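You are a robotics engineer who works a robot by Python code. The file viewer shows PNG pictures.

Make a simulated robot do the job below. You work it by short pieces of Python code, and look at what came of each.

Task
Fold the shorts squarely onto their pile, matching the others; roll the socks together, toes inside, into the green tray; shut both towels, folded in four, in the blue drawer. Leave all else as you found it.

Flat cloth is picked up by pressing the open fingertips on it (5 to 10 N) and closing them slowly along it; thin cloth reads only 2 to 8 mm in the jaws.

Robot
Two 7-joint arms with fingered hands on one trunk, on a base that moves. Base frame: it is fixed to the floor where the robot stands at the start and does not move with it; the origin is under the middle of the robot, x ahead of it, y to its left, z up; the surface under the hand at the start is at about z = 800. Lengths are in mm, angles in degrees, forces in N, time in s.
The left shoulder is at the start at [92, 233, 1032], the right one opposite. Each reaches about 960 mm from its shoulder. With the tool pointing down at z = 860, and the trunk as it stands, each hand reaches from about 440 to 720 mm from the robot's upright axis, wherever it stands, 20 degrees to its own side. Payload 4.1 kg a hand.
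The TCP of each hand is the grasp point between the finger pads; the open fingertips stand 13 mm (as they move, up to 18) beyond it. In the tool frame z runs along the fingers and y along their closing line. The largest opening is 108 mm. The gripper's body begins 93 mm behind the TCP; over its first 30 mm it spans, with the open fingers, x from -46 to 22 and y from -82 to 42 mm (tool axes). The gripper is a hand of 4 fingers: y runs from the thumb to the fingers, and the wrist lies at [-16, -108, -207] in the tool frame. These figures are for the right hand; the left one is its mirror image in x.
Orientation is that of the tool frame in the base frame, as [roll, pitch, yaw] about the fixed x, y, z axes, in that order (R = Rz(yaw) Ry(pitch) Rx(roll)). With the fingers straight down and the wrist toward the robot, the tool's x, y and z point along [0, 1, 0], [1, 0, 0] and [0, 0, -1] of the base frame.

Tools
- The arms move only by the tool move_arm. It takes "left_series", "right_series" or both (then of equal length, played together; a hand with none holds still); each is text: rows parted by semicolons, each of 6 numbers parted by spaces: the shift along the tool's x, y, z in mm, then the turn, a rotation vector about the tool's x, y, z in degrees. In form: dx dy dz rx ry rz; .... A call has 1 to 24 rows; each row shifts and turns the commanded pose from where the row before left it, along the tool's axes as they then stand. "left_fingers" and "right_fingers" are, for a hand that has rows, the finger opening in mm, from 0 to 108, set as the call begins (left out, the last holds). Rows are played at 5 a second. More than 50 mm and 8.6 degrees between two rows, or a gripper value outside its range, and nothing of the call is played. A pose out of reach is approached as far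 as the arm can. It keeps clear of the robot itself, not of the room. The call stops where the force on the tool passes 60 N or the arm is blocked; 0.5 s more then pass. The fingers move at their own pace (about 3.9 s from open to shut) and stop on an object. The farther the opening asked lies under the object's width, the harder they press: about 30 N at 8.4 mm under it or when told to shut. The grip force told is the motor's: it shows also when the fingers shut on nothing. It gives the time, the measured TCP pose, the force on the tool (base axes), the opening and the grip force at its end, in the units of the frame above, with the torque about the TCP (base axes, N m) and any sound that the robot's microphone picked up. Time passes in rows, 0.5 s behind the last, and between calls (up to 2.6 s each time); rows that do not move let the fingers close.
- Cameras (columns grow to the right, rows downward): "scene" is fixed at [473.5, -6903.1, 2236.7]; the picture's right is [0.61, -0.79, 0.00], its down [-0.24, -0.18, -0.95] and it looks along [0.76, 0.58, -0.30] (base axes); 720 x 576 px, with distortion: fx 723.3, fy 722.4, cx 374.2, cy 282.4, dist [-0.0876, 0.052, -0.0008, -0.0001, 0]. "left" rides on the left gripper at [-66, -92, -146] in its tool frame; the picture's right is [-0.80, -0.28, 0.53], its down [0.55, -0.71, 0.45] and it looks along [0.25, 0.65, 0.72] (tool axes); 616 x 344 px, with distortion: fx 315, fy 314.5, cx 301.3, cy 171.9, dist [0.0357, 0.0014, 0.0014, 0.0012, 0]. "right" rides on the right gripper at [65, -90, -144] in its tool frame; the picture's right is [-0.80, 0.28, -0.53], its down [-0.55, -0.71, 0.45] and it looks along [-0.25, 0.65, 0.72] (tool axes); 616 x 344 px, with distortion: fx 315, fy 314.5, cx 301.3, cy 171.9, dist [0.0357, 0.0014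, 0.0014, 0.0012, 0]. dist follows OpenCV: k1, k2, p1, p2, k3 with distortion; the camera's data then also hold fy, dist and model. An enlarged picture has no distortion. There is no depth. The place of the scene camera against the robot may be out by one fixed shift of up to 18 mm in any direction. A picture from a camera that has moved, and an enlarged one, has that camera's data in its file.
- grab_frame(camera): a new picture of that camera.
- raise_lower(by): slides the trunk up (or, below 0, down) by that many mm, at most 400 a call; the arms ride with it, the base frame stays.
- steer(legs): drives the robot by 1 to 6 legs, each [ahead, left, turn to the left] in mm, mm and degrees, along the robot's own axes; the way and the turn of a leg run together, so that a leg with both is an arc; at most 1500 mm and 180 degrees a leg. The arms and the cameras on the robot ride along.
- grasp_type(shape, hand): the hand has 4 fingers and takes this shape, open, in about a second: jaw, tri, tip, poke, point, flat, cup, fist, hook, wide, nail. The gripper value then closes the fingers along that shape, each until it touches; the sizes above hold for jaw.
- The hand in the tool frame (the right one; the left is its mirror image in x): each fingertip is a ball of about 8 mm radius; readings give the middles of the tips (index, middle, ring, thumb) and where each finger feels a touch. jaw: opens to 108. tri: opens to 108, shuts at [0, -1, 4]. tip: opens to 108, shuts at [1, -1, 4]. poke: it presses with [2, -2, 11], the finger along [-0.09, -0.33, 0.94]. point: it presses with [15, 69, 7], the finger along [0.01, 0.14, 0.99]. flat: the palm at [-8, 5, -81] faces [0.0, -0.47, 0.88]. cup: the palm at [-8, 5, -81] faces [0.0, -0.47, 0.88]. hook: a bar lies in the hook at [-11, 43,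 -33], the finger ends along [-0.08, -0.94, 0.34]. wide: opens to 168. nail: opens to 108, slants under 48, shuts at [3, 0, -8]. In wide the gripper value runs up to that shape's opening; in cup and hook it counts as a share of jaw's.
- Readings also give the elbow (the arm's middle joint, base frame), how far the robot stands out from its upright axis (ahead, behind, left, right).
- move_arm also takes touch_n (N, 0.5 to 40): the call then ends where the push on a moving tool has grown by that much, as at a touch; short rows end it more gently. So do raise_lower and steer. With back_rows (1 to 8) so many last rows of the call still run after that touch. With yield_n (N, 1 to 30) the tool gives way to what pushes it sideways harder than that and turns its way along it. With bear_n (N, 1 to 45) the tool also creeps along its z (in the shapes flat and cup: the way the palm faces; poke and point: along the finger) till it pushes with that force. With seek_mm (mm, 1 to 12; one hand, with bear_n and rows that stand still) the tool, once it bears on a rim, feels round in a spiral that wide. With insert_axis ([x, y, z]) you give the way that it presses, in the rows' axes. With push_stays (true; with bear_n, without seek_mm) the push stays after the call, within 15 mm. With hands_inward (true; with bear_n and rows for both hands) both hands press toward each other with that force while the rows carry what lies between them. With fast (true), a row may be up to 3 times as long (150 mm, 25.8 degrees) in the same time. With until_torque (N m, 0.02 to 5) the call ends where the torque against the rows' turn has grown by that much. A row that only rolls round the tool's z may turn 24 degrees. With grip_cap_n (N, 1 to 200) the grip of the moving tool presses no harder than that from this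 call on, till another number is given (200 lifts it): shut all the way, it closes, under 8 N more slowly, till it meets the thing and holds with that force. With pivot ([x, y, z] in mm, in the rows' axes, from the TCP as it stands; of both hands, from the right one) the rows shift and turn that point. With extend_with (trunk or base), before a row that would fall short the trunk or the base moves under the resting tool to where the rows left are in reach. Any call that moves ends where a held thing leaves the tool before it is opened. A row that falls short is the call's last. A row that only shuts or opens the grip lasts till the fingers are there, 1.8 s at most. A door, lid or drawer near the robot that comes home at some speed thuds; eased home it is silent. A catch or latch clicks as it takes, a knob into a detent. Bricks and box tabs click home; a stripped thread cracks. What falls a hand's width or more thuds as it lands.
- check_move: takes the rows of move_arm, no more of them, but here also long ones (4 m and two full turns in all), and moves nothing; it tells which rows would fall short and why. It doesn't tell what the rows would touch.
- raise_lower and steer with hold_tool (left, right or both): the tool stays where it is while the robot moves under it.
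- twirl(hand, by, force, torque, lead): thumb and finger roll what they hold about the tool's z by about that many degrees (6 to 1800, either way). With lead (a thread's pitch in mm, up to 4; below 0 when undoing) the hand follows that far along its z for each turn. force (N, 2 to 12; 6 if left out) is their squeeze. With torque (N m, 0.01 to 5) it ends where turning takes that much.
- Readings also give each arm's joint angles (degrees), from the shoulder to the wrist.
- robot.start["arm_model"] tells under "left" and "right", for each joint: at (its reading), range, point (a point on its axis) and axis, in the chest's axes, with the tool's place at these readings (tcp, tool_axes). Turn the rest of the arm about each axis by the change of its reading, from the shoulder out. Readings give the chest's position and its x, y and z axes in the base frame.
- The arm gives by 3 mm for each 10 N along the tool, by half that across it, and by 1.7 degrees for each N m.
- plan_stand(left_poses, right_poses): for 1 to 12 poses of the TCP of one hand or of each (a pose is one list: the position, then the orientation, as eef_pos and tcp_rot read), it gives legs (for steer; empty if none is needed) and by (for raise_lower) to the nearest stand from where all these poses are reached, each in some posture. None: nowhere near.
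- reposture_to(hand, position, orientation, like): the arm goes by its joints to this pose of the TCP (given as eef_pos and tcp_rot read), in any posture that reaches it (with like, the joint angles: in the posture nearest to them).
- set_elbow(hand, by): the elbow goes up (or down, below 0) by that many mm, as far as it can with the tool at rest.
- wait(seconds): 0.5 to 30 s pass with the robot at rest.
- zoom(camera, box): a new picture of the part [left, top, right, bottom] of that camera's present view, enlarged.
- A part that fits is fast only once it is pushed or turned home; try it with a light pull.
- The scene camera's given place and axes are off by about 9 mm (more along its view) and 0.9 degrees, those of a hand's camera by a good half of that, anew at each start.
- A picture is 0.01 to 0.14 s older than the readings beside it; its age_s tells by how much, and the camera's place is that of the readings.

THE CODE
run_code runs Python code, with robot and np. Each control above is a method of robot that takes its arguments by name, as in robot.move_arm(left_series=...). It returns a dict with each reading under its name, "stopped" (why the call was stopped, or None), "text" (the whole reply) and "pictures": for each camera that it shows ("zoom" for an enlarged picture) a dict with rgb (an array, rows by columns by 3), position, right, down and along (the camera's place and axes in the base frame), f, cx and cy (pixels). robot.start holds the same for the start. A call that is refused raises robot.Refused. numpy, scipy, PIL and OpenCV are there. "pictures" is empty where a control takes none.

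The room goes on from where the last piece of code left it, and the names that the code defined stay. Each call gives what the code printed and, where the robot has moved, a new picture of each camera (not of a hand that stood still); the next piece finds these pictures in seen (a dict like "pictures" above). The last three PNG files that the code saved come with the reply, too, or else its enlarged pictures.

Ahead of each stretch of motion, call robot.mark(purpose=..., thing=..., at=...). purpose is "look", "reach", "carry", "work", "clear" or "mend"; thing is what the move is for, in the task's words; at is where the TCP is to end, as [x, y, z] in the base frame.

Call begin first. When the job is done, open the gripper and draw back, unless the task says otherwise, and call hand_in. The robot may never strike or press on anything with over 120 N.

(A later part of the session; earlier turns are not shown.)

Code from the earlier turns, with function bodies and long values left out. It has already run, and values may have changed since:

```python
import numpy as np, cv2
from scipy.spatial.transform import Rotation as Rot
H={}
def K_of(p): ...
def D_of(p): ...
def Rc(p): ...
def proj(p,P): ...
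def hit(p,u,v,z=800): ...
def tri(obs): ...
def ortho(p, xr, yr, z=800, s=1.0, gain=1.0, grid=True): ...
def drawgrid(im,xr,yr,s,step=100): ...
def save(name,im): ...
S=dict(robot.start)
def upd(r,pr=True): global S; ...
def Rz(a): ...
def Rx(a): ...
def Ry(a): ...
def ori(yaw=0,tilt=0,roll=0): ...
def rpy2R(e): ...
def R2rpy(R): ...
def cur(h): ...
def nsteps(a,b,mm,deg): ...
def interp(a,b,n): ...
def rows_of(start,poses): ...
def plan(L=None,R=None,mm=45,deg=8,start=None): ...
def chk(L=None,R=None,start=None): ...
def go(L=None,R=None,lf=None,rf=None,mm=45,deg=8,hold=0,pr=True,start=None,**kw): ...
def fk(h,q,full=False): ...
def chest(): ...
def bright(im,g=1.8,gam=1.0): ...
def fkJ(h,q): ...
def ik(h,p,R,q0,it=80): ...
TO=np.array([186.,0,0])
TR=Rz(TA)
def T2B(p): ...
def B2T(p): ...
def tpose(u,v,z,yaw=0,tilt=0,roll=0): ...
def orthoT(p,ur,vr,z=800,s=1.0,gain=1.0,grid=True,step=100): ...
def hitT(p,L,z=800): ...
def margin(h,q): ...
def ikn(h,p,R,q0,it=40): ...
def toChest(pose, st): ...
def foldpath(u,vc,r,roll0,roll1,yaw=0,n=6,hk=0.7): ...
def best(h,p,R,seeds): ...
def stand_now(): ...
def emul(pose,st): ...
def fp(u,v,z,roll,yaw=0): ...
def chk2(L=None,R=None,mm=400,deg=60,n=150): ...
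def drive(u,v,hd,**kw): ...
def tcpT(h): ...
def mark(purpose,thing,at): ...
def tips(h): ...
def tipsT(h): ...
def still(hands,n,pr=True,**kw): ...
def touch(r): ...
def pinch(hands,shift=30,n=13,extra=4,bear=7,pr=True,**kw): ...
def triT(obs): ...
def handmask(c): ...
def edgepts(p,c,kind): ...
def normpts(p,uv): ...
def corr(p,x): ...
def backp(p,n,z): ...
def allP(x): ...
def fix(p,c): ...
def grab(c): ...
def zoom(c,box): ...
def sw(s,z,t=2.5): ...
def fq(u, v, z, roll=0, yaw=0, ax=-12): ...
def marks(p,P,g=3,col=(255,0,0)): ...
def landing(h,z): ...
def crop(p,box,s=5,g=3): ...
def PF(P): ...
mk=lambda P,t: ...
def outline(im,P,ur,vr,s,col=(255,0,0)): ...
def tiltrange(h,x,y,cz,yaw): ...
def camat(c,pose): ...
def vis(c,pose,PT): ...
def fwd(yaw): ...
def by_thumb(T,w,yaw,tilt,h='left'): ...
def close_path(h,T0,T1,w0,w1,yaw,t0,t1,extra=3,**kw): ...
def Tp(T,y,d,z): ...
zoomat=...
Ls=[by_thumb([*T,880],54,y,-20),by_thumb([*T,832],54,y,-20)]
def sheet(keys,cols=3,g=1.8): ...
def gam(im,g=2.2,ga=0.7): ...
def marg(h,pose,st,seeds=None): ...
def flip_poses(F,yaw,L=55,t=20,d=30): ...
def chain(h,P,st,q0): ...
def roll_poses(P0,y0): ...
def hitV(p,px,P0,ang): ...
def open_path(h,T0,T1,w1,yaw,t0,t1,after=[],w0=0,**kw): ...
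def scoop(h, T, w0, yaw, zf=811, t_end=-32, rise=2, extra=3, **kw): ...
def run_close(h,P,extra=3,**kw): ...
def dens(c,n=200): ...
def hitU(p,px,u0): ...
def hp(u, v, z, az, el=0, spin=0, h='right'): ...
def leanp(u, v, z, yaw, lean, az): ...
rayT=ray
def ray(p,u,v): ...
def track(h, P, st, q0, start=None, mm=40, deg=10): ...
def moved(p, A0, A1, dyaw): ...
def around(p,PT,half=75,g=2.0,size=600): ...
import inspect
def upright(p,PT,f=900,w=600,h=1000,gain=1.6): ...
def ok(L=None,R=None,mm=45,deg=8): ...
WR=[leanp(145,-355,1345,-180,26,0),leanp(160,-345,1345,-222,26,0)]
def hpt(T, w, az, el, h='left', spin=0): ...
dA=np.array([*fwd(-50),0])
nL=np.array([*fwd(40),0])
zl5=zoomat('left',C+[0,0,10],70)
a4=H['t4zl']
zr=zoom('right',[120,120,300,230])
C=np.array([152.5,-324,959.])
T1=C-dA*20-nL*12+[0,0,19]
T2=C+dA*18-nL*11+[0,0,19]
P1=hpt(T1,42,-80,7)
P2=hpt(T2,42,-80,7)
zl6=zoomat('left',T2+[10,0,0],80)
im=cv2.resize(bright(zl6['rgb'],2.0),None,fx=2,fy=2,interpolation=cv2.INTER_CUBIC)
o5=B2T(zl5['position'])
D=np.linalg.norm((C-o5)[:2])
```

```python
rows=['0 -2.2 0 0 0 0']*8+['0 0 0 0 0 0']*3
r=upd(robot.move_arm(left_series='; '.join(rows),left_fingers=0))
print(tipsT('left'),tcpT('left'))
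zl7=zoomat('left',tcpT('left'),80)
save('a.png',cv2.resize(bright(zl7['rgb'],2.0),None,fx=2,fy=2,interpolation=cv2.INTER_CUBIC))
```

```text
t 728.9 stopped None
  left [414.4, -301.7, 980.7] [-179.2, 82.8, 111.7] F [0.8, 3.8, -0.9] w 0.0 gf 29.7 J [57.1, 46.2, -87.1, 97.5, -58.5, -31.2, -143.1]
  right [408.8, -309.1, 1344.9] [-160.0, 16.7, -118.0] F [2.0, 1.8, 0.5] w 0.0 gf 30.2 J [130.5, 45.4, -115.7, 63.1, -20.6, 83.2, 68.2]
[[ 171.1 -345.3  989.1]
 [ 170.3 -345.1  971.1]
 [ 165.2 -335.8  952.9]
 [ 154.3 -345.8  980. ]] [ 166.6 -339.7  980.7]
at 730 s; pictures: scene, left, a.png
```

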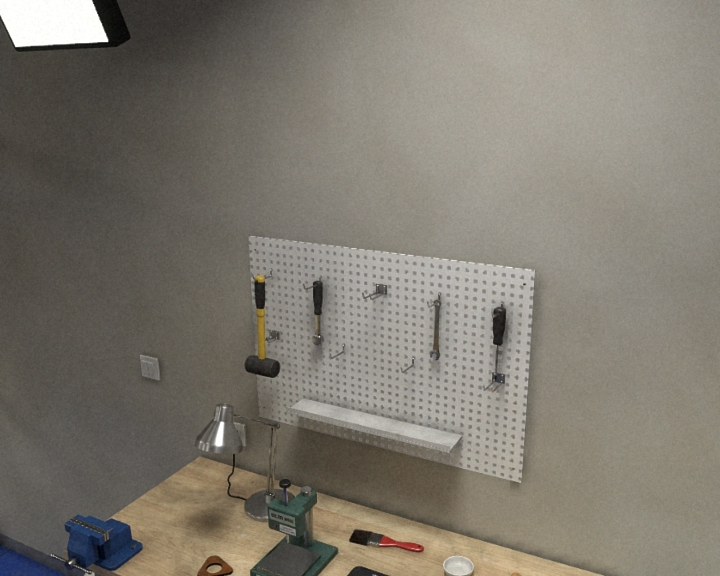

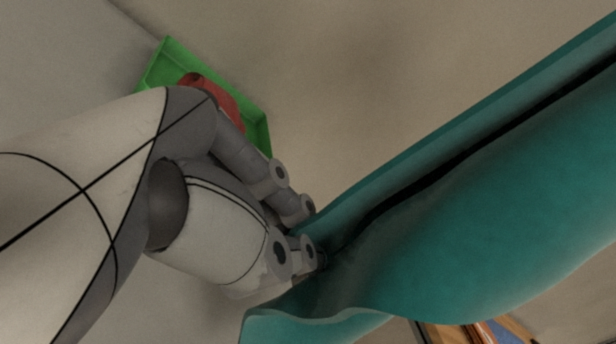

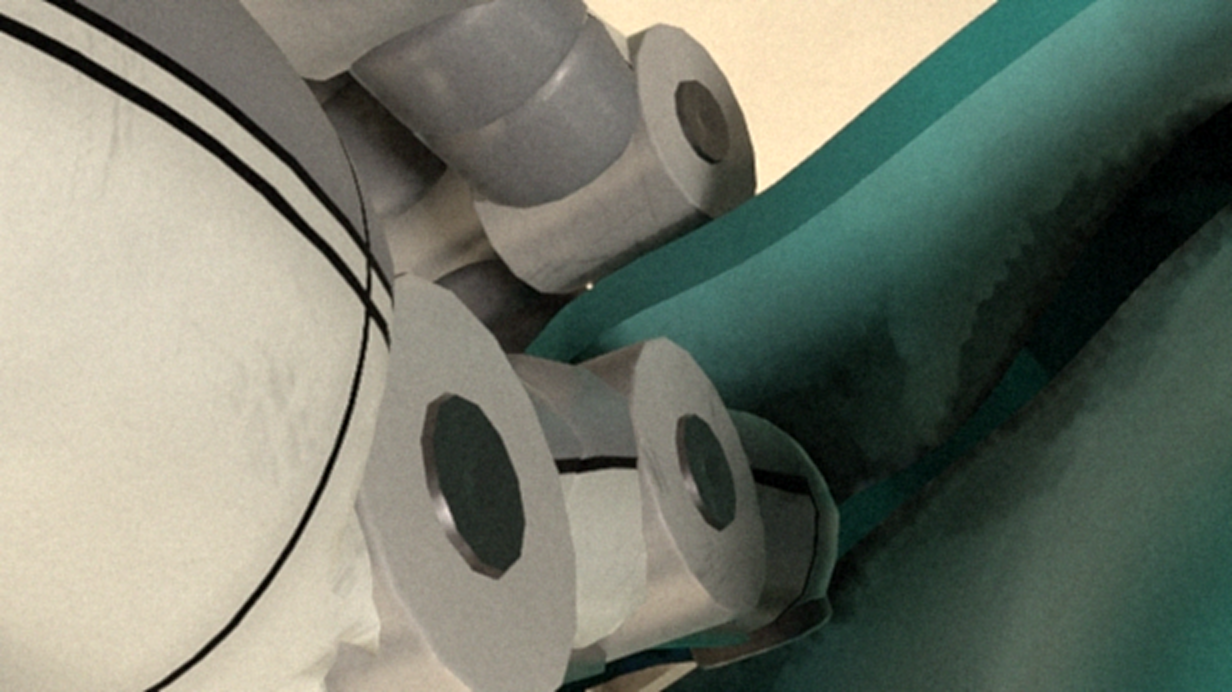

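```python
from scipy.spatial.transform import Slerp
def slerpR(R0,R1,s): return Slerp([0,1],Rot.from_matrix([R0,R1]))(s).as_matrix()
L0=cur('left'); R0=cur('right'); pl0=B2T(L0[0]); pr0=B2T(R0[0])
def spread_path(uE,zE,dist,yawR,leanR,yawL,tiltL,n=24,vc=-302):
    Ls=[];Rs=[]; LE=tpose(0,0,0,yawL,tiltL)[1]
    m0=(pl0+pr0)/2; mE=np.array([uE,vc,zE])
    for i in range(1,n+1):
        s=i/n; th=np.radians(90*s); dd=364+(dist-364)*s-22*np.sin(np.pi*s)
        m=m0+(mE-m0)*s; e=np.array([(pr0-pl0)[0]/364*(1-s),-np.sin(th)+(pr0-pl0)[1]/364*(1-s),np.cos(th)])
        pL=m-e*dd/2; pR=m+e*dd/2
        Ls.append((T2B(pL),slerpR(L0[1],LE,s)))
        Rs.append(leanp(*pR,-222+(yawR+222)*s,26+(leanR-26)*s,0))
    return Ls,Rs
for uE,yawR,leanR in ((70,-60,20),(100,-60,20),(70,-45,20)):
    Ls,Rs=spread_path(uE,1185,348,yawR,leanR,10,30)
    rows=plan(Ls,Rs,mm=49,deg=8.5); print(len(rows['left']))
    r=robot.check_move(left_series='; '.join(rows['left'][:24]),right_series='; '.join(rows['right'][:24])); print(r['text'][:300].split('\n')[0])
print([B2T(l[0]).round(0).tolist() for l in Ls[::4]])
```

```text
Traceback (most recent call last):
  File "code233", line 15, in <module>
    Ls,Rs=spread_path(uE,1185,348,yawR,leanR,10,30)
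          ~~~~~~~~~~~^^^^^^^^^^^^^^^^^^^^^^^^^^^^^^
  File "code233", line 5, in spread_path
    Ls=[];Rs=[]; LE=tpose(0,0,0,yawL,tiltL)[1]
                    ~~~~~^^^^^^^^^^^^^^^^^^
  File "code13", line 5, in tpose
    def tpose(u,v,z,yaw=0,tilt=0,roll=0): return (T2B([u,v,z]),ori(yaw+TA,tilt,roll))
                                                               ~~~^^^^^^^^^^^^^^^^^^
  File "code5", line 6, in ori
    def ori(yaw=0,tilt=0,roll=0): return Rz(yaw)@R0@Rx(-tilt)@Ry(roll)
                                         ~~~~~~~^~~
ValueError: setting an array element with a sequence. The requested array has an inhomogeneous shape after 2 dimensions. The detected shape was (2, 3) + inhomogeneous part.
at 730 s; pictures: none, as the robot has not moved
```

```python
Rc0=R0; Lc0=L0
R0=np.array([[0,1,0],[1,0,0],[0,0,-1.]])
print(np.abs(leanp(160,-345,1345,-222,26,0)[1]-WR[1][1]).max())
def spread_path(uE,zE,dist,yawR,leanR,yawL,tiltL,n=24,vc=-302):
    Ls=[];Rs=[]; LE=tpose(0,0,0,yawL,tiltL)[1]
    m0=(pl0+pr0)/2; mE=np.array([uE,vc,zE])
    for i in range(1,n+1):
        s=i/n; th=np.radians(90*s); dd=364+(dist-364)*s-22*np.sin(np.pi*s)
        m=m0+(mE-m0)*s; e=np.array([(pr0-pl0)[0]/364*(1-s),-np.sin(th)+(pr0-pl0)[1]/364*(1-s),np.cos(th)])
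        pL=m-e*dd/2; pR=m+e*dd/2
        Ls.append((T2B(pL),slerpR(Lc0[1],LE,s)))
        Rs.append(leanp(*pR,-222+(yawR+222)*s,26+(leanR-26)*s,0))
    return Ls,Rs
for uE,yawR,leanR in ((70,-60,20),(100,-60,20),(70,-45,20)):
    Ls,Rs=spread_path(uE,1185,348,yawR,leanR,10,30)
    rows=plan(Ls,Rs,mm=49,deg=8.5); print(len(rows['left']))
    r=robot.check_move(left_series='; '.join(rows['left'][:24]),right_series='; '.join(rows['right'][:24])); print(r['text'][:300].split('\n')[0])
print([B2T(l[0]).round(0).tolist() for l in Ls[::4]])
```

```text
0.0
24
left hand would fall short: row 14, 15, 16, 17, 18, 19, 20, 21, 22, 23, 24 (row 14: joint 3, 7 at its end (1 is at the shoulder); short by 15.0 mm and 4.0 degrees; another posture of the arm reaches the last pose; with extend_with the robot looks for a place from which the rows are in reach)
24
left hand would fall short: row 14, 15, 16, 17, 18, 19, 20, 21, 22, 23, 24 (row 14: joint 3, 7 at its end (1 is at the shoulder); short by 12.0 mm and 3.0 degrees; another posture of the arm reaches the last pose; with extend_with the robot looks for a place from which the rows are in reach)
24
left hand would fall short: row 14, 15, 16, 17, 18, 19, 20, 21, 22, 23, 24 (row 14: joint 3, 7 at its end (1 is at the shoulder); short by 15.0 mm and 4.0 degrees; another posture of the arm reaches the last pose; with extend_with the robot looks for a place from which the rows are in reach)
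[[163.0, -326.0, 984.0], [146.0, -276.0, 1003.0], [130.0, -232.0, 1031.0], [114.0, -194.0, 1065.0], [98.0, -163.0, 1104.0], [82.0, -139.0, 1149.0]]
at 734 s; pictures: scene
```

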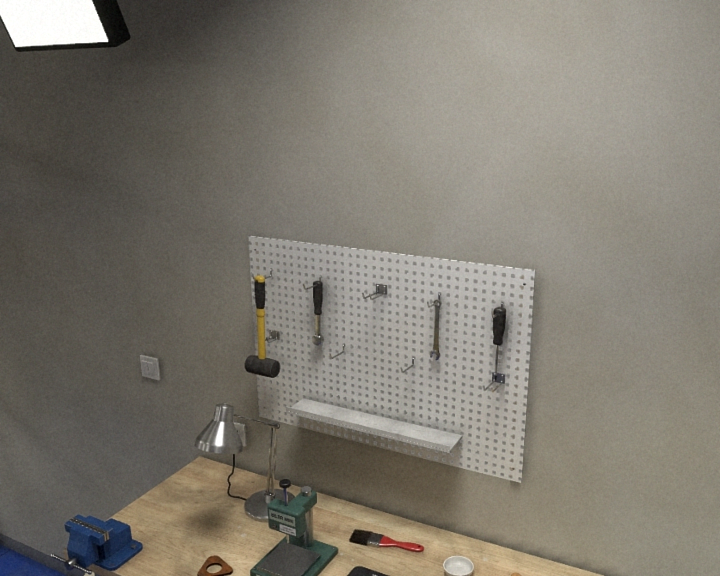

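```python
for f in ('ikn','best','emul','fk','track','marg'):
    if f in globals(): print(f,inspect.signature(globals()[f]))
am=robot.start['arm_model']['left']
print([j['range'] for j in am['joints']] if isinstance(am,dict) and 'joints' in am else am)
def test(Ls,Rs):
    rows=plan(Ls,Rs,mm=120,deg=20)
    r=robot.check_move(left_series='; '.join(rows['left'][:24]),right_series='; '.join(rows['right'][:24])); 
    return ' | '.join(l[:170] for l in r['text'].split('\n') if 'fingertips at the last' not in l)
def spread2(oris,uE,zE,dist,yawR,leanR,n=24,vc=-302):
    Ls,Rs=spread_path(uE,zE,dist,yawR,leanR,10,30,n,vc)
    sl=Slerp(np.linspace(0,1,len(oris)+1),Rot.from_matrix([Lc0[1]]+oris))
    return [(l[0],sl((i+1)/n).as_matrix()) for i,l in enumerate(Ls)],Rs
O=lambda yaw,tilt,roll=0: tpose(0,0,0,yaw,tilt,roll)[1]
Hh=lambda az,el,sp=0: hp(0,0,0,az,el,sp,'left')[1]
for name,oris in (('a',[Hh(-100,20),Hh(-100,55),O(0,25)]),('b',[Hh(-105,25),Hh(-105,65),O(-10,20)]),('c',[Hh(-95,40),O(0,5),O(10,30)]),('d',[Hh(-100,20,-15),Hh(-90,55,-15),O(15,25)]),('e',[Hh(-100,20,15),Hh(-90,55,15),O(15,25)]),('f',[Hh(-100,20),Hh(-85,60),O(30,20)])):
    Ls,Rs=spread2(oris,90,1185,348,-60,20)
    print(name,test(Ls,Rs))
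```

```text
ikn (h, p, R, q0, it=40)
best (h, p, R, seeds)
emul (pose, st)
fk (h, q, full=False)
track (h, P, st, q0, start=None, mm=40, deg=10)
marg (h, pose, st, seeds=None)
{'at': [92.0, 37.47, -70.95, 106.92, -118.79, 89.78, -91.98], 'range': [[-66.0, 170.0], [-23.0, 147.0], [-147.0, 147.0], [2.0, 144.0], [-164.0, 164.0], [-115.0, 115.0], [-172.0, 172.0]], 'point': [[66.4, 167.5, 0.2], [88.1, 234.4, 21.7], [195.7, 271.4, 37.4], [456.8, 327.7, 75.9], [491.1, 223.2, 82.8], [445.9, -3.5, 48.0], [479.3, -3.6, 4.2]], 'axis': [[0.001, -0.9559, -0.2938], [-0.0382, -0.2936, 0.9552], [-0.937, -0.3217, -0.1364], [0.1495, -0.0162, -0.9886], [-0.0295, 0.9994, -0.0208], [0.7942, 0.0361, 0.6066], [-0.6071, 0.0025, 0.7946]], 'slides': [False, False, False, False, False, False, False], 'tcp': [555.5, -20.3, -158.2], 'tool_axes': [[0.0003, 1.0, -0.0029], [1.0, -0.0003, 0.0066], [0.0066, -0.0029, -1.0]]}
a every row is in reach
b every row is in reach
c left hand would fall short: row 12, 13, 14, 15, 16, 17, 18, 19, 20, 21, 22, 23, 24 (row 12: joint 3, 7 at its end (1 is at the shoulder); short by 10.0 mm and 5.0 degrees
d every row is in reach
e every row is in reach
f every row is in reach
at 735 s; pictures: scene
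```

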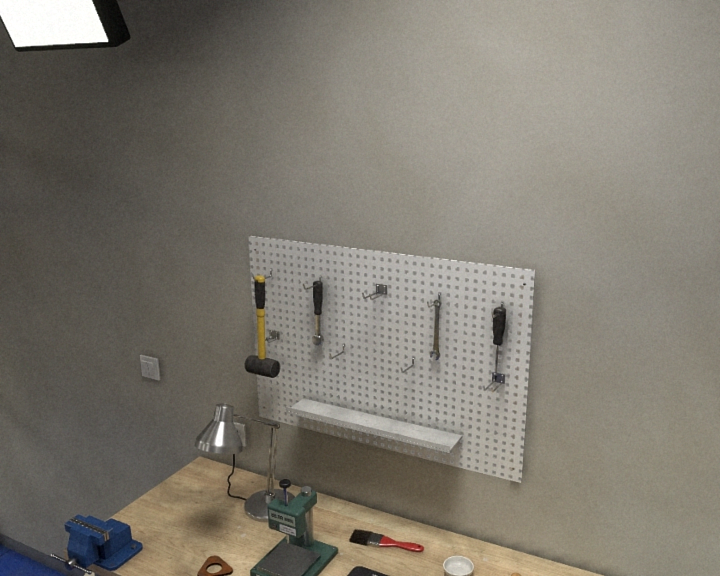

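```python
Ls,Rs=spread2([Hh(-100,20),Hh(-98,55),O(6,25)],80,1185,346,-60,20)
t=test(Ls,Rs); print(t)
if 'every row is in reach' in t:
    mark('work','teal towel',Ls[-1][0])
    r=go(L=Ls,R=Rs,mm=49,deg=8.5,hold=0)
    print(tcpT('left'),tcpT('right'))
    pl=grab('left'); prr=grab('right'); H['t8l']=pl;H['t8r']=prr
    save('a.png',np.vstack([cv2.resize(bright(pl['rgb'],1.7),None,fx=2,fy=2,interpolation=cv2.INTER_CUBIC),cv2.resize(bright(prr['rgb'],1.7),None,fx=2,fy=2,interpolation=cv2.INTER_CUBIC)]))
```

```text
every row is in reach
t 740.9 stopped None
  left [287.7, -111.3, 1184.7] [155.3, 0.1, 106.9] F [1.3, 0.0, -0.4] w 0.0 gf 30.0 J [144.2, 62.1, -125.0, 133.5, -124.2, 63.2, -64.3]
  right [354.5, -449.6, 1184.6] [170.0, -17.5, 42.2] F [0.6, 1.1, 1.3] w 0.0 gf 30.2 J [135.8, 53.4, -115.5, 117.0, -94.7, 86.4, -33.7]
[  78.6 -128.7 1184.7] [  79.6 -473.5 1184.6]
at 742 s; pictures: scene, right, left, a.png
```

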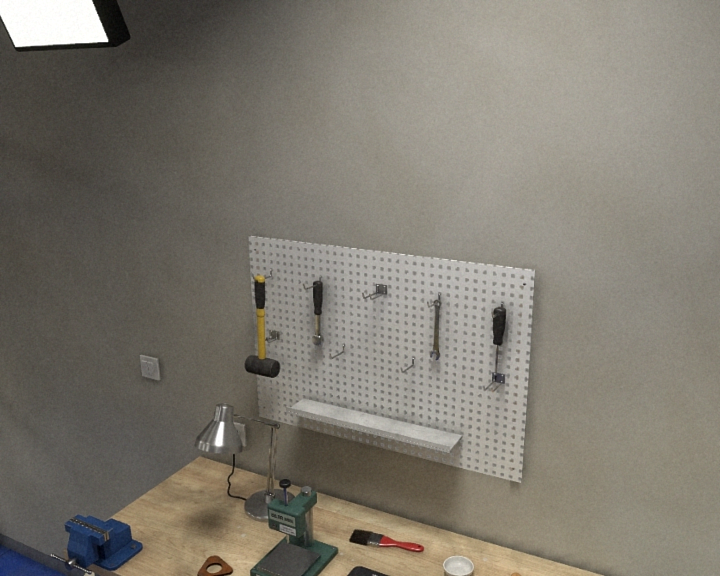

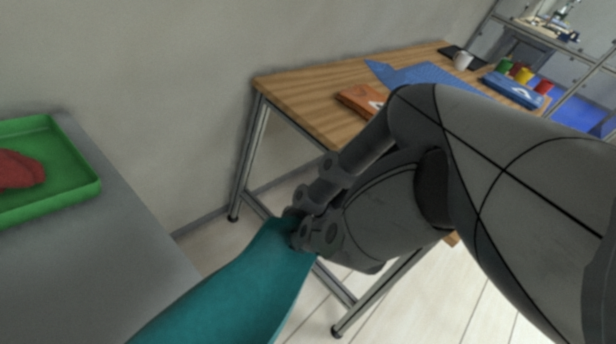

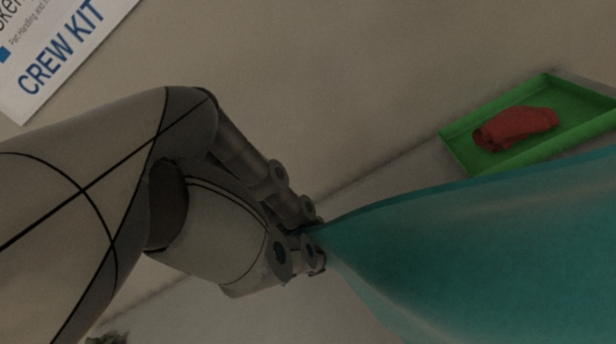

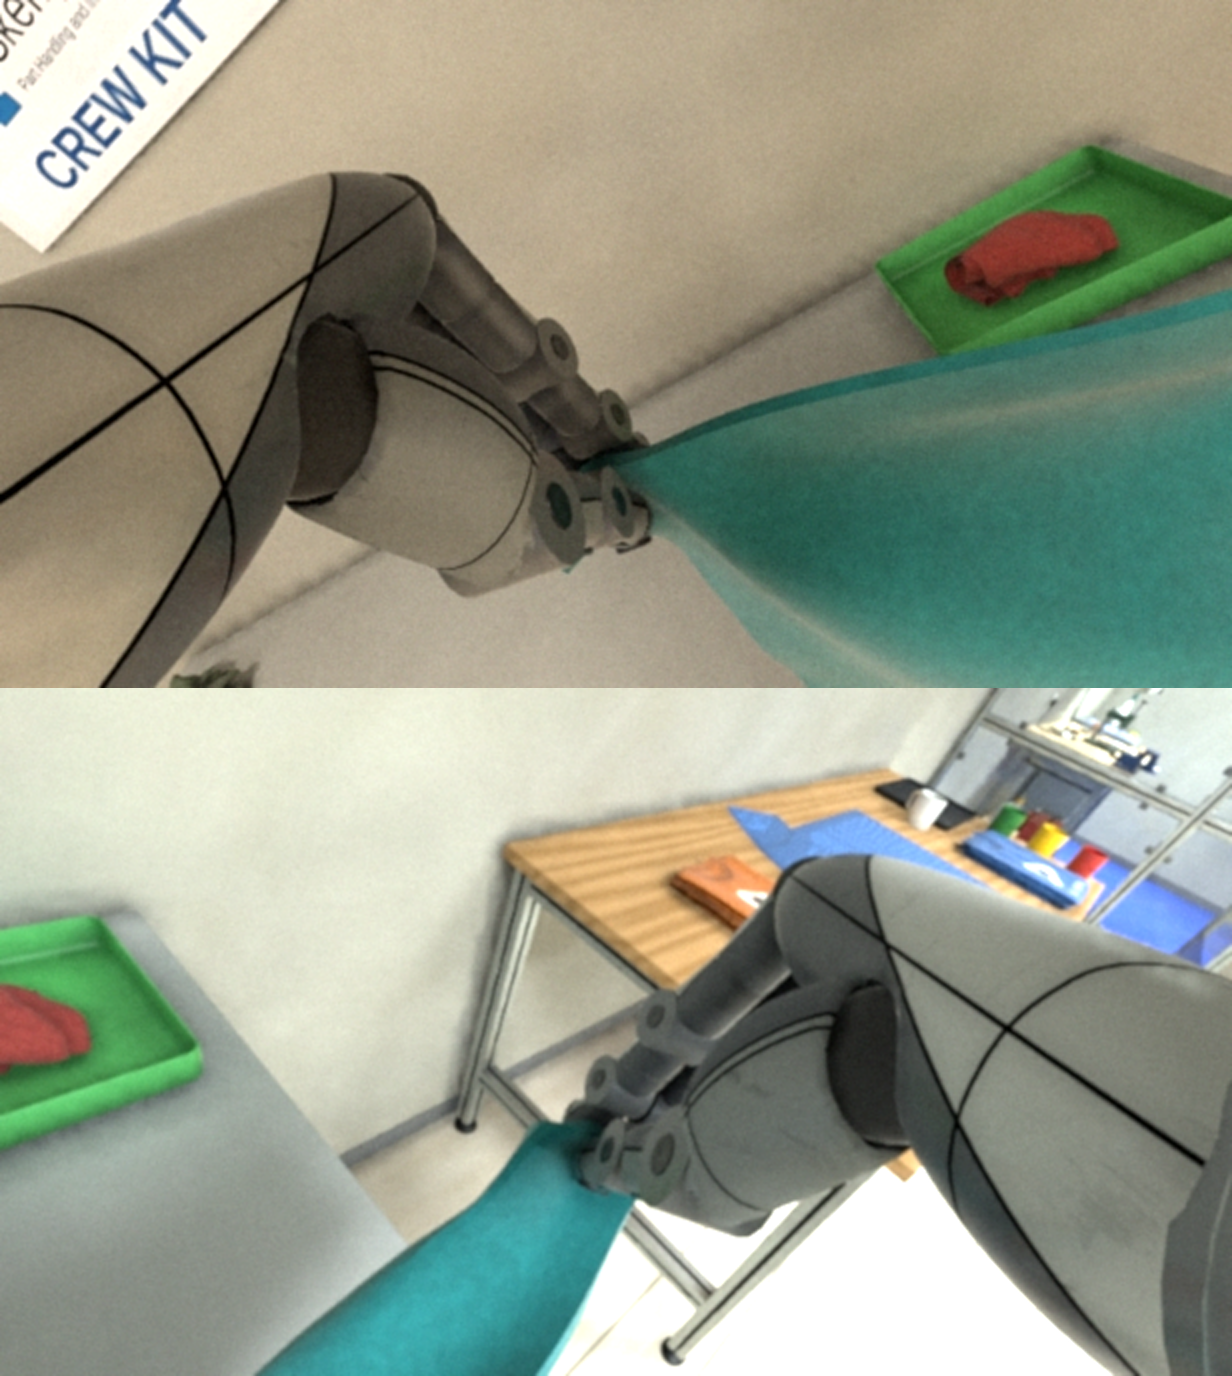

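```python
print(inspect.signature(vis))
def pxs(c,pose,pts):
    cm=camat(c,pose); out=[]
    for P in pts:
        Pb=T2B(P); 
        if (Pb-cm['position'])@cm['along']<=0: out.append(None); continue
        uv=proj(cm,Pb)[0]; out.append((int(uv[0]),int(uv[1])) if 0<=uv[0]<616 and 0<=uv[1]<344 else '-')
    return out
u0,z0=20,1150
pts=[(u0,-105,z0-290),(u0,-300,z0-290),(u0,-495,z0-290),(u0,-495,z0-150),(u0,-475,z0)]
for yaw,tilt,roll in ((6,25,0),(0,0,0),(0,-15,0),(-30,0,0),(-45,10,0),(-60,10,0),(-30,-15,0),(0,0,-25),(0,0,25)):
    print(yaw,tilt,roll,pxs('left',tpose(u0,-129,z0,yaw,tilt,roll),pts))
pts=[(u0,-495,z0-290),(u0,-300,z0-290),(u0,-105,z0-290),(u0,-495,z0-150)]
for yaw,lean,az in ((-60,20,0),(-60,0,0),(-60,15,90),(-90,15,0),(-90,15,90),(-30,0,0),(-45,10,90)):
    print('R',yaw,lean,az,pxs('right',leanp(u0,-474,z0,yaw,lean,az),pts))
```

```text
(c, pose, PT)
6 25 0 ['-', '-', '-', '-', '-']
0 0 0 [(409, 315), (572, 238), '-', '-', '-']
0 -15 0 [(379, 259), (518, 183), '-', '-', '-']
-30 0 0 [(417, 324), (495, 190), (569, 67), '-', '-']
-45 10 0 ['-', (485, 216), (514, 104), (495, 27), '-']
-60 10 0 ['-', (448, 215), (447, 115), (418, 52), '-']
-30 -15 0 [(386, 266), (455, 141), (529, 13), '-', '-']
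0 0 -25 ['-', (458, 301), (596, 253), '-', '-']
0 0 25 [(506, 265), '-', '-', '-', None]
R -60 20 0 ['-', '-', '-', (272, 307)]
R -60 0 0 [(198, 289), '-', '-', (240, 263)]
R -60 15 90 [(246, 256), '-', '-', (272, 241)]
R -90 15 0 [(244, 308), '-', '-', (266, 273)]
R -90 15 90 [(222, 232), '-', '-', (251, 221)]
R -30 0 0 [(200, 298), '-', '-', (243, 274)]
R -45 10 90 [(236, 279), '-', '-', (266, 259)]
at 742 s; pictures: none, as the robot has not moved
```

```python
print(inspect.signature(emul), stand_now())
vL,vR=-127,-476
def lay_poses(path):
    Ls=[tpose(u,vL,z,yl,tl) for (u,z,yl,tl,yr,lr,ar) in path]; Rs=[leanp(u,vR,z,yr,lr,ar) for (u,z,yl,tl,yr,lr,ar) in path]
    return Ls,Rs
path=[(-45,1120,-25,-6,-55,8,60),(-50,1035,-10,0,-55,8,30),(50,1030,0,5,-55,10,0),(140,1005,0,8,-55,10,0),(215,960,0,10,-55,12,0),(285,905,5,14,-55,12,0),(200,898,10,22,-50,8,0),(102,862,15,32,-48,6,0),(70,829,15,36,-45,4,0)]
Ls,Rs=lay_poses(path)
for ub in (-560,-590,-620):
    st=(ub,-302,0)
    try:
        print(ub,track('left',Ls,st,S['left_joint angles'],start=tpose(78.6+ub+474,-128.7,1185,6,25)),track('right',Rs,st,S['right_joint angles'],start=leanp(79.6+ub+474,-473.5,1185,-60,20,0)))
    except Exception as e: print('err',e); break
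```

```text
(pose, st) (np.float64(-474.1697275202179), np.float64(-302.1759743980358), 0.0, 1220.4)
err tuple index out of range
at 742 s; pictures: none, as the robot has not moved
```

```python
for ub in (-560,-590,-620):
  for zc in (1220,1150):
    st=(ub,-302,0,zc); dz=zc-1220.4
    print(ub,zc,track('left',Ls,st,S['left_joint angles'],start=tpose(78.6+ub+474,-128.7,1185+dz,6,25)),track('right',Rs,st,S['right_joint angles'],start=leanp(79.6+ub+474,-473.5,1185+dz,-60,20,0)))
```

```text
-560 1220 ([14, 16, 21, 36, 41, 36, 12, 5, 6], [95, 19, -137, 105, -157, 90, -22]) ([26, 22, 28, 35, 37, 39, 42, 39, 38], [88, 38, -109, 92, -124, 74, -48])
-560 1150 ([15, 19, 23, 37, 48, 43, 18, 7, 7], [102, 27, -132, 114, -156, 91, -28]) ([29, 23, 29, 33, 37, 40, 42, 38, 38], [95, 43, -109, 97, -119, 76, -51])
-590 1220 ([15, 22, 27, 42, 45, 44, 14, 5, 6], [95, 21, -136, 101, -158, 86, -25]) ([29, 27, 33, 36, 39, 22, 37, 40, 39], [87, 37, -108, 86, -123, 72, -53])
-590 1150 ([16, 24, 29, 43, 48, 49, 21, 7, 7], [101, 28, -131, 109, -157, 87, -31]) ([30, 28, 33, 34, 38, 29, 42, 40, 40], [94, 42, -107, 91, -118, 74, -56])
-620 1220 ([16, 28, 33, 45, 48, 33, 18, 6, 6], [95, 21, -135, 96, -158, 81, -27]) ([32, 33, 35, 37, 40, -9, 20, 33, 36], [81, 38, -97, 80, -128, 76, -62])
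-620 1150 ([17, 29, 34, 46, 44, 39, 24, 8, 7], [101, 29, -130, 104, -157, 82, -34]) ([31, 32, 34, 35, 40, 3, 28, 41, 41], [93, 40, -105, 84, -118, 73, -61])
at 742 s; pictures: none, as the robot has not moved
```

```python
mark('carry','teal towel',T2B([-45,-127,1120]))
drive(-585,-302,0)
r=go(L=Ls[:1],R=Rs[:1],mm=25,deg=6,hold=2)
print(tcpT('left'),tcpT('right'))
pl=grab('left'); prr=grab('right'); H['t9l']=pl;H['t9r']=prr
save('a.png',np.vstack([cv2.resize(bright(pl['rgb'],1.7),None,fx=2,fy=2,interpolation=cv2.INTER_CUBIC),cv2.resize(bright(prr['rgb'],1.7),None,fx=2,fy=2,interpolation=cv2.INTER_CUBIC)]))
```

```text
drive None [-585.1 -302.8    0.  1220.4]
t 747.5 stopped None
  left [165.5, -133.2, 1120.5] [-174.0, -0.1, 75.9] F [0.9, -0.8, -2.3] w 0.0 gf 29.6 J [126.3, 72.7, -121.0, 114.6, -79.9, 41.5, -144.5]
  right [232.1, -476.2, 1120.5] [-176.7, -7.4, 45.7] F [1.3, -0.3, 0.1] w 0.0 gf 30.5 J [127.5, 57.9, -114.9, 115.4, -89.9, 78.5, -47.5]
[ -45.5 -126.8 1120.5] [ -45.6 -476.2 1120.5]
at 749 s; pictures: scene, right, left, a.png
```

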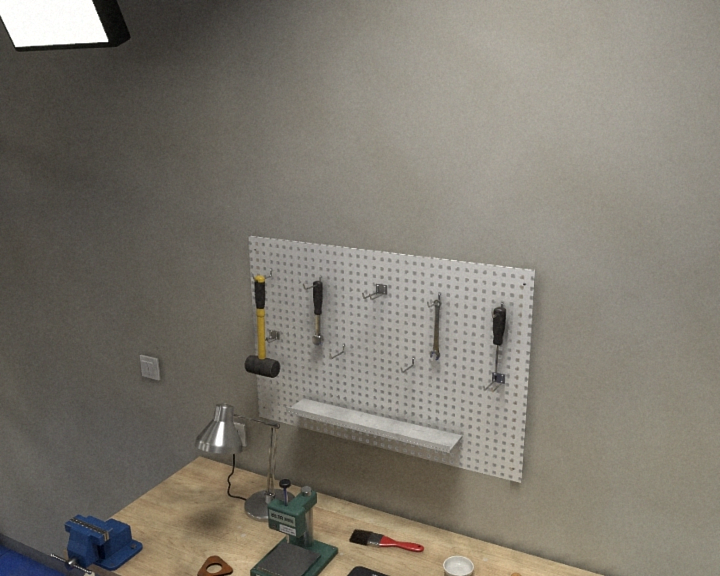

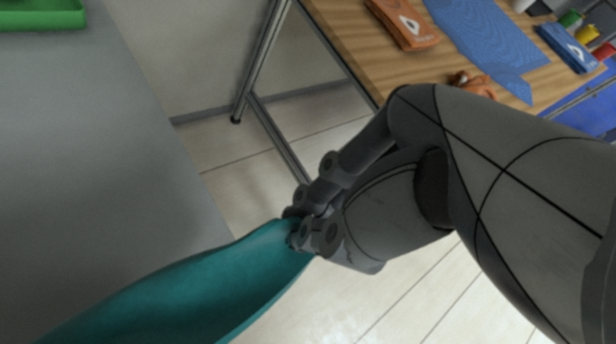

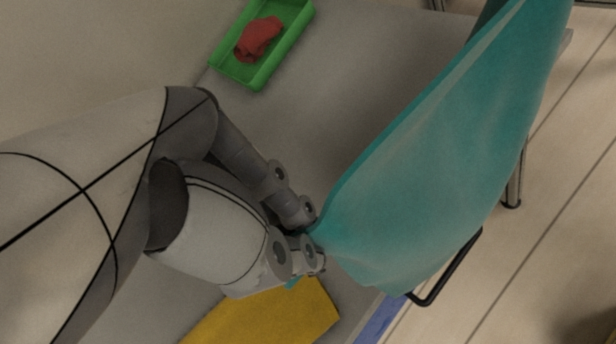

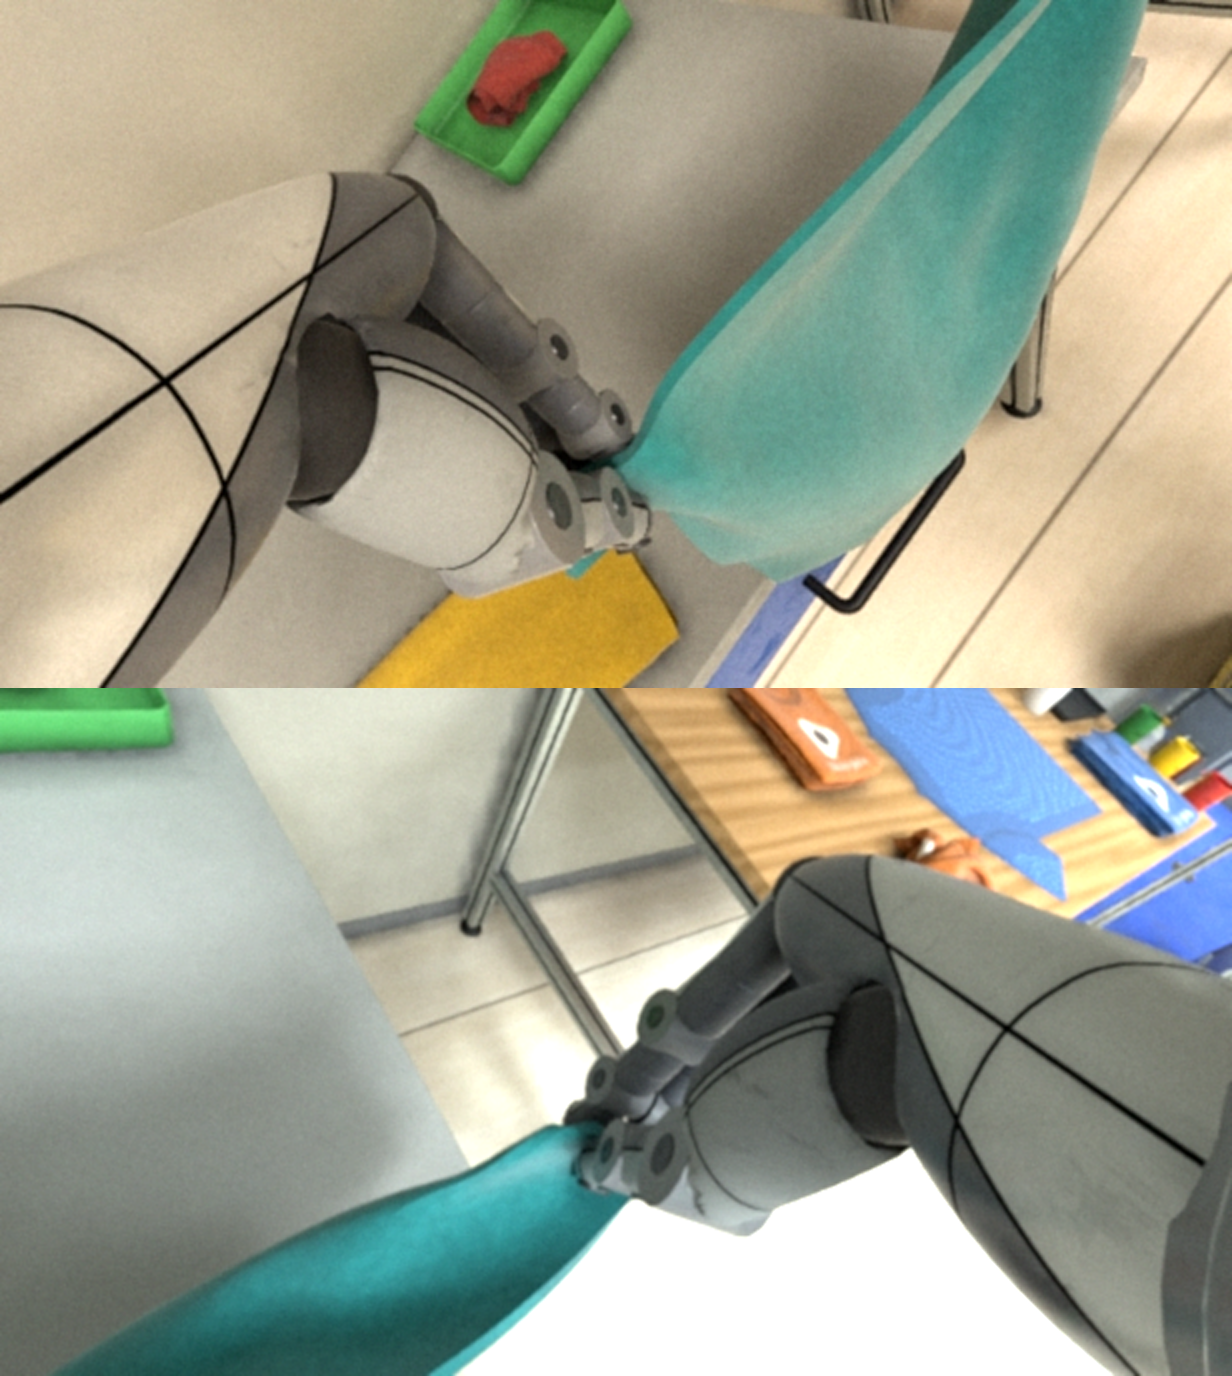

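```python
def orthoU(p,u0,vr,zr,s=1.5,gain=1.7):
    vs=np.arange(vr[1],vr[0],-1/s); zs=np.arange(zr[1],zr[0],-1/s)
    Z,V=np.meshgrid(zs,vs,indexing='ij')
    P=np.stack([np.full(Z.size,u0),V.ravel(),Z.ravel()],1)@TR.T+TO
    uv=proj(p,P).astype(np.float32)
    im=cv2.remap(p['rgb'],uv[:,0].reshape(Z.shape),uv[:,1].reshape(Z.shape),cv2.INTER_CUBIC,borderValue=0)
    im=bright(im,gain)
    for v in range(int(np.ceil(vr[0]/50))*50,vr[1],50):
        x=int((vr[1]-v)*s); cv2.line(im,(x,0),(x,8),(255,255,0),1); cv2.putText(im,str(v),(x+2,20),0,0.4,(255,0,0),1)
    for z in range(int(np.ceil(zr[0]/50))*50,zr[1],50):
        y=int((zr[1]-z)*s); cv2.line(im,(0,y),(8,y),(255,255,0),1); cv2.putText(im,str(z),(10,y+4),0,0.4,(255,0,0),1)
    return im
print(B2T(pl['position']),B2T(prr['position']))
save('a.png',orthoU(pl,-45,(-600,-50),(700,1150),2))
z=zoom('left',[440,0,616,110]); save('b.png',cv2.resize(bright(z['rgb'],1.8),None,fx=2,fy=2,interpolation=cv2.INTER_CUBIC))
```

```text
[-143.16865725 -155.31106493 1275.58920476] [ -59.90590083 -370.57141316 1284.93376717]
at 752 s; pictures: a.png, b.png
```

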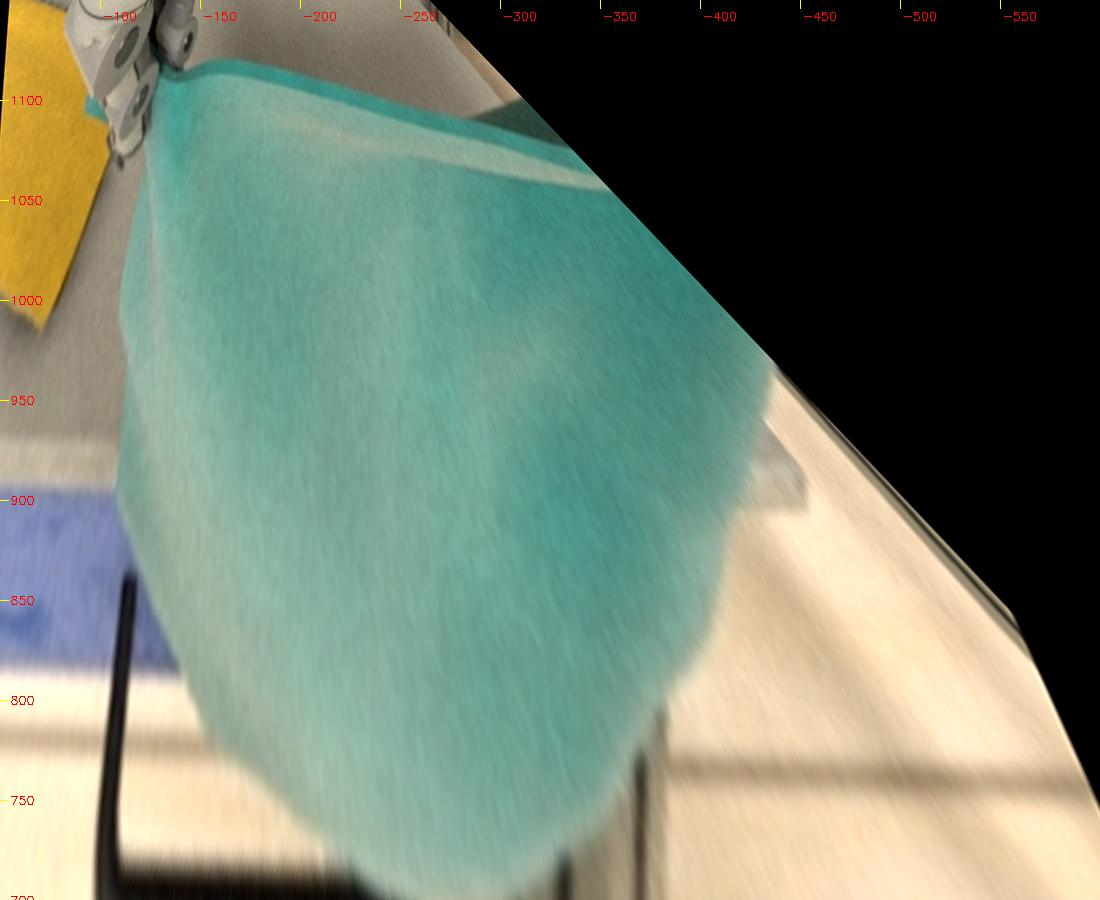

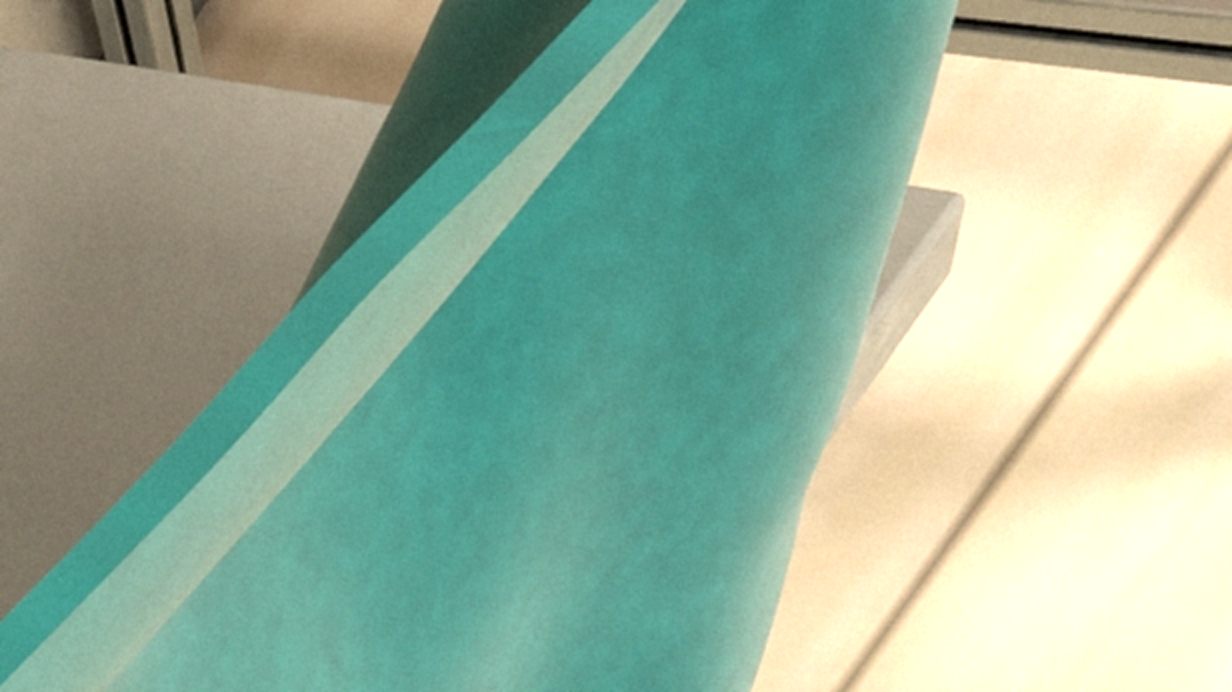

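```python
PR=leanp(-45,-480,1120,-125,8,60); PL=tpose(-45,-127,1120,-35,-2)
print(ok(L=[PL],R=[PR]))
mark('work','teal towel',PR[0])
r=go(L=[PL],R=[PR],mm=25,deg=7,hold=3)
pl=grab('left'); prr=grab('right'); H['t10l']=pl;H['t10r']=prr
save('a.png',np.vstack([cv2.resize(bright(pl['rgb'],1.7),None,fx=2,fy=2,interpolation=cv2.INTER_CUBIC),cv2.resize(bright(prr['rgb'],1.7),None,fx=2,fy=2,interpolation=cv2.INTER_CUBIC)]))
print(B2T(pl['position']),B2T(prr['position']))
```

```text
True
t 758.6 stopped None
  left [166.6, -132.9, 1119.4] [-178.2, 0.1, 66.3] F [1.7, -1.6, -2.4] w 0.0 gf 30.2 J [122.0, 76.7, -117.9, 115.4, -77.7, 36.7, -157.9]
  right [233.6, -479.4, 1120.1] [-172.2, 0.9, -24.0] F [-0.1, -0.1, 0.5] w 0.0 gf 30.2 J [121.9, 50.0, -120.2, 92.1, -55.2, 94.8, -8.6]
[-154.34975181 -131.60460998 1268.76669525] [  61.1065988  -452.67549697 1282.84218444]
at 759 s; pictures: scene, right, left, a.png
```

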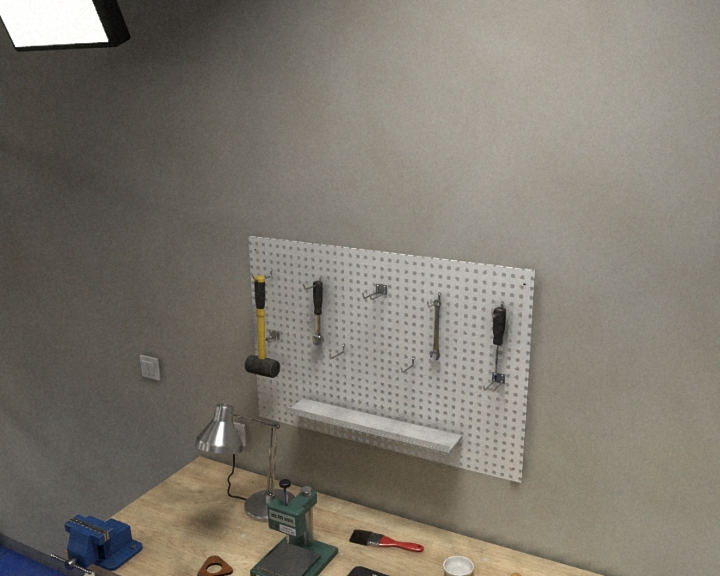

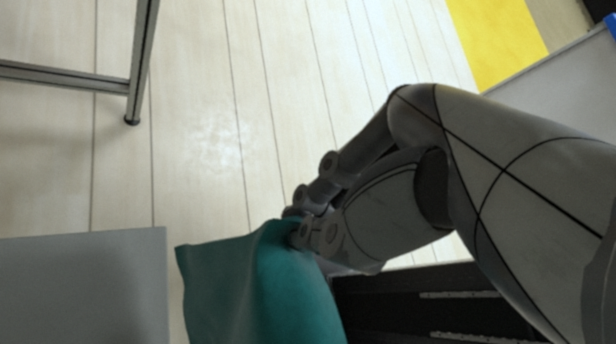

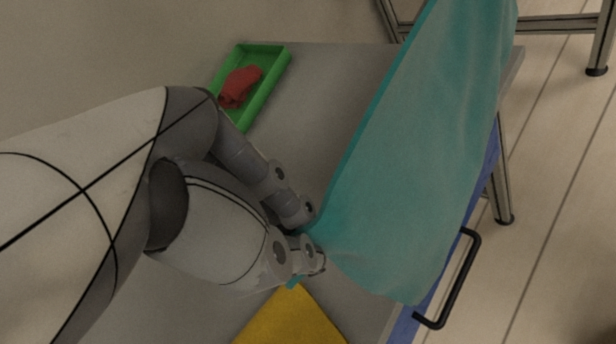

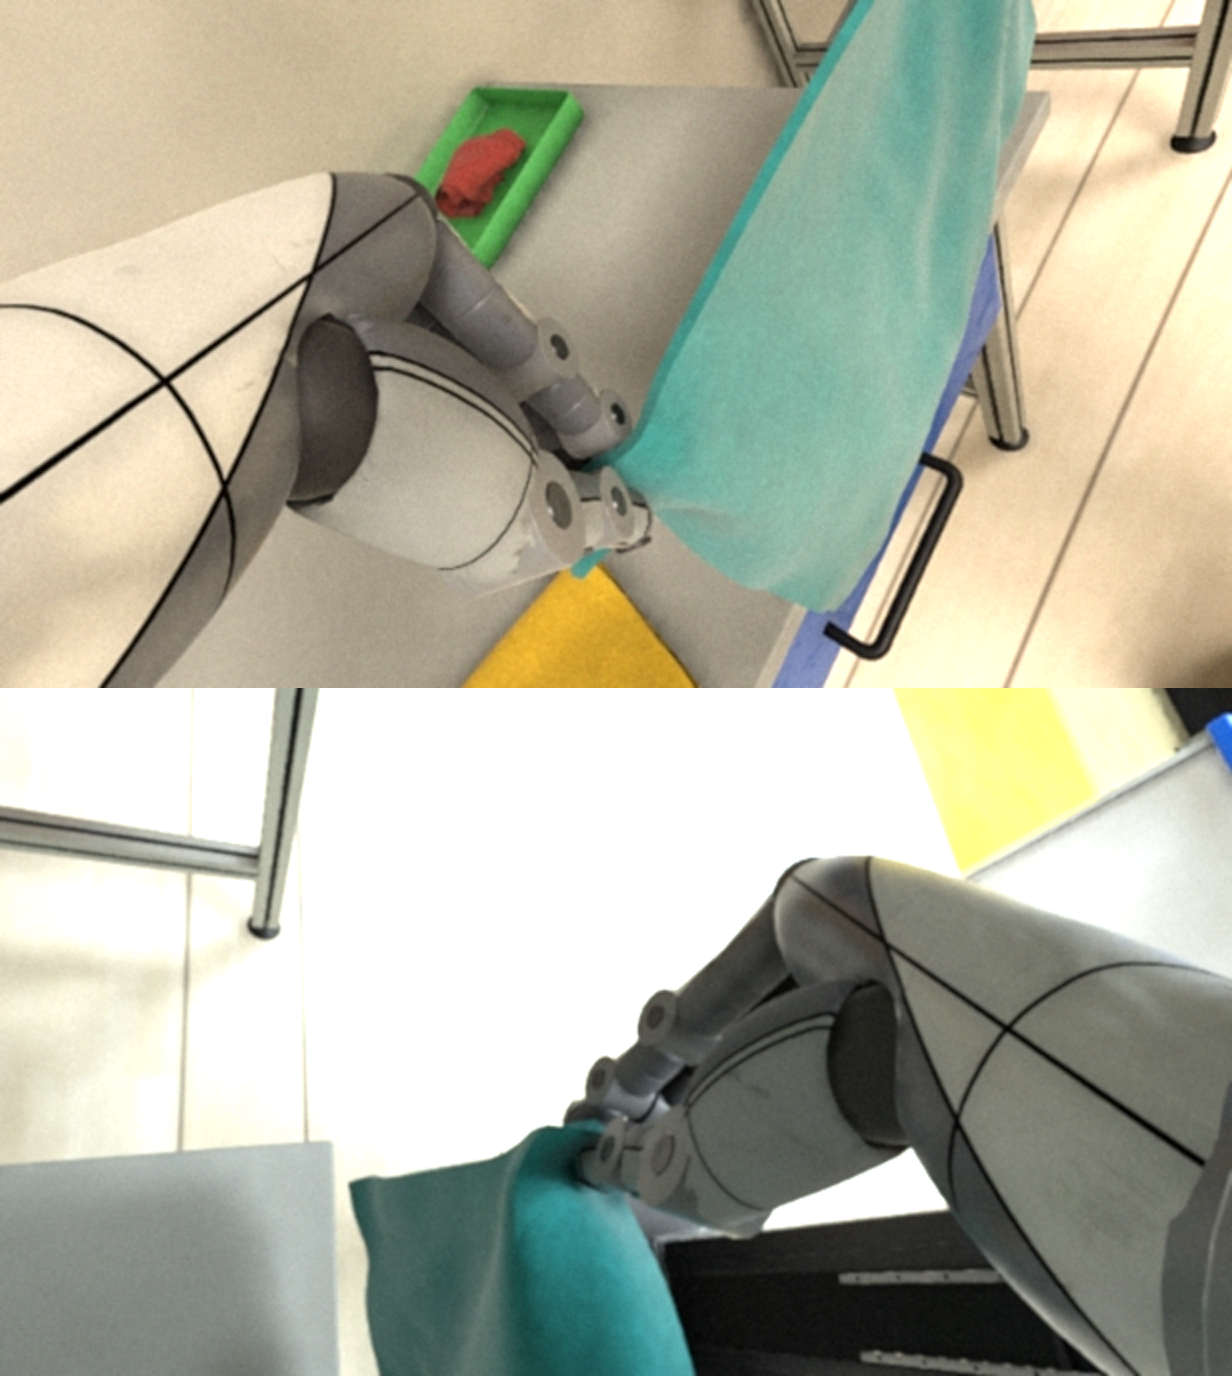

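```python
for nm,p,px in (('BR',prr,(176,247)),('BL',pl,(410,306)),('bottom mid L',pl,(462,228))):
    o,d=rayT(p,px); print(nm,[ (z,(o+d*(z-o[2])/d[2]).round(0).tolist()) for z in (900,870,850,830)])
zr=zoom('right',[150,190,350,302]); zl=zoom('left',[440,20,560,140])
save('a.png',np.vstack([cv2.resize(bright(zr['rgb'],1.8),None,fx=2,fy=2,interpolation=cv2.INTER_CUBIC),cv2.resize(bright(zl['rgb'],1.8),None,fx=2,fy=2,interpolation=cv2.INTER_CUBIC)]))
```

```text
BR [(900, [-6.0, -503.0, 900.0]), (870, [-12.0, -506.0, 870.0]), (850, [-15.0, -509.0, 850.0]), (830, [-19.0, -512.0, 830.0])]
BL [(900, [-54.0, -116.0, 900.0]), (870, [-45.0, -114.0, 870.0]), (850, [-40.0, -114.0, 850.0]), (830, [-34.0, -113.0, 830.0])]
bottom mid L [(900, [-68.0, -215.0, 900.0]), (870, [-61.0, -221.0, 870.0]), (850, [-56.0, -226.0, 850.0]), (830, [-51.0, -231.0, 830.0])]
at 759 s; pictures: a.png
```

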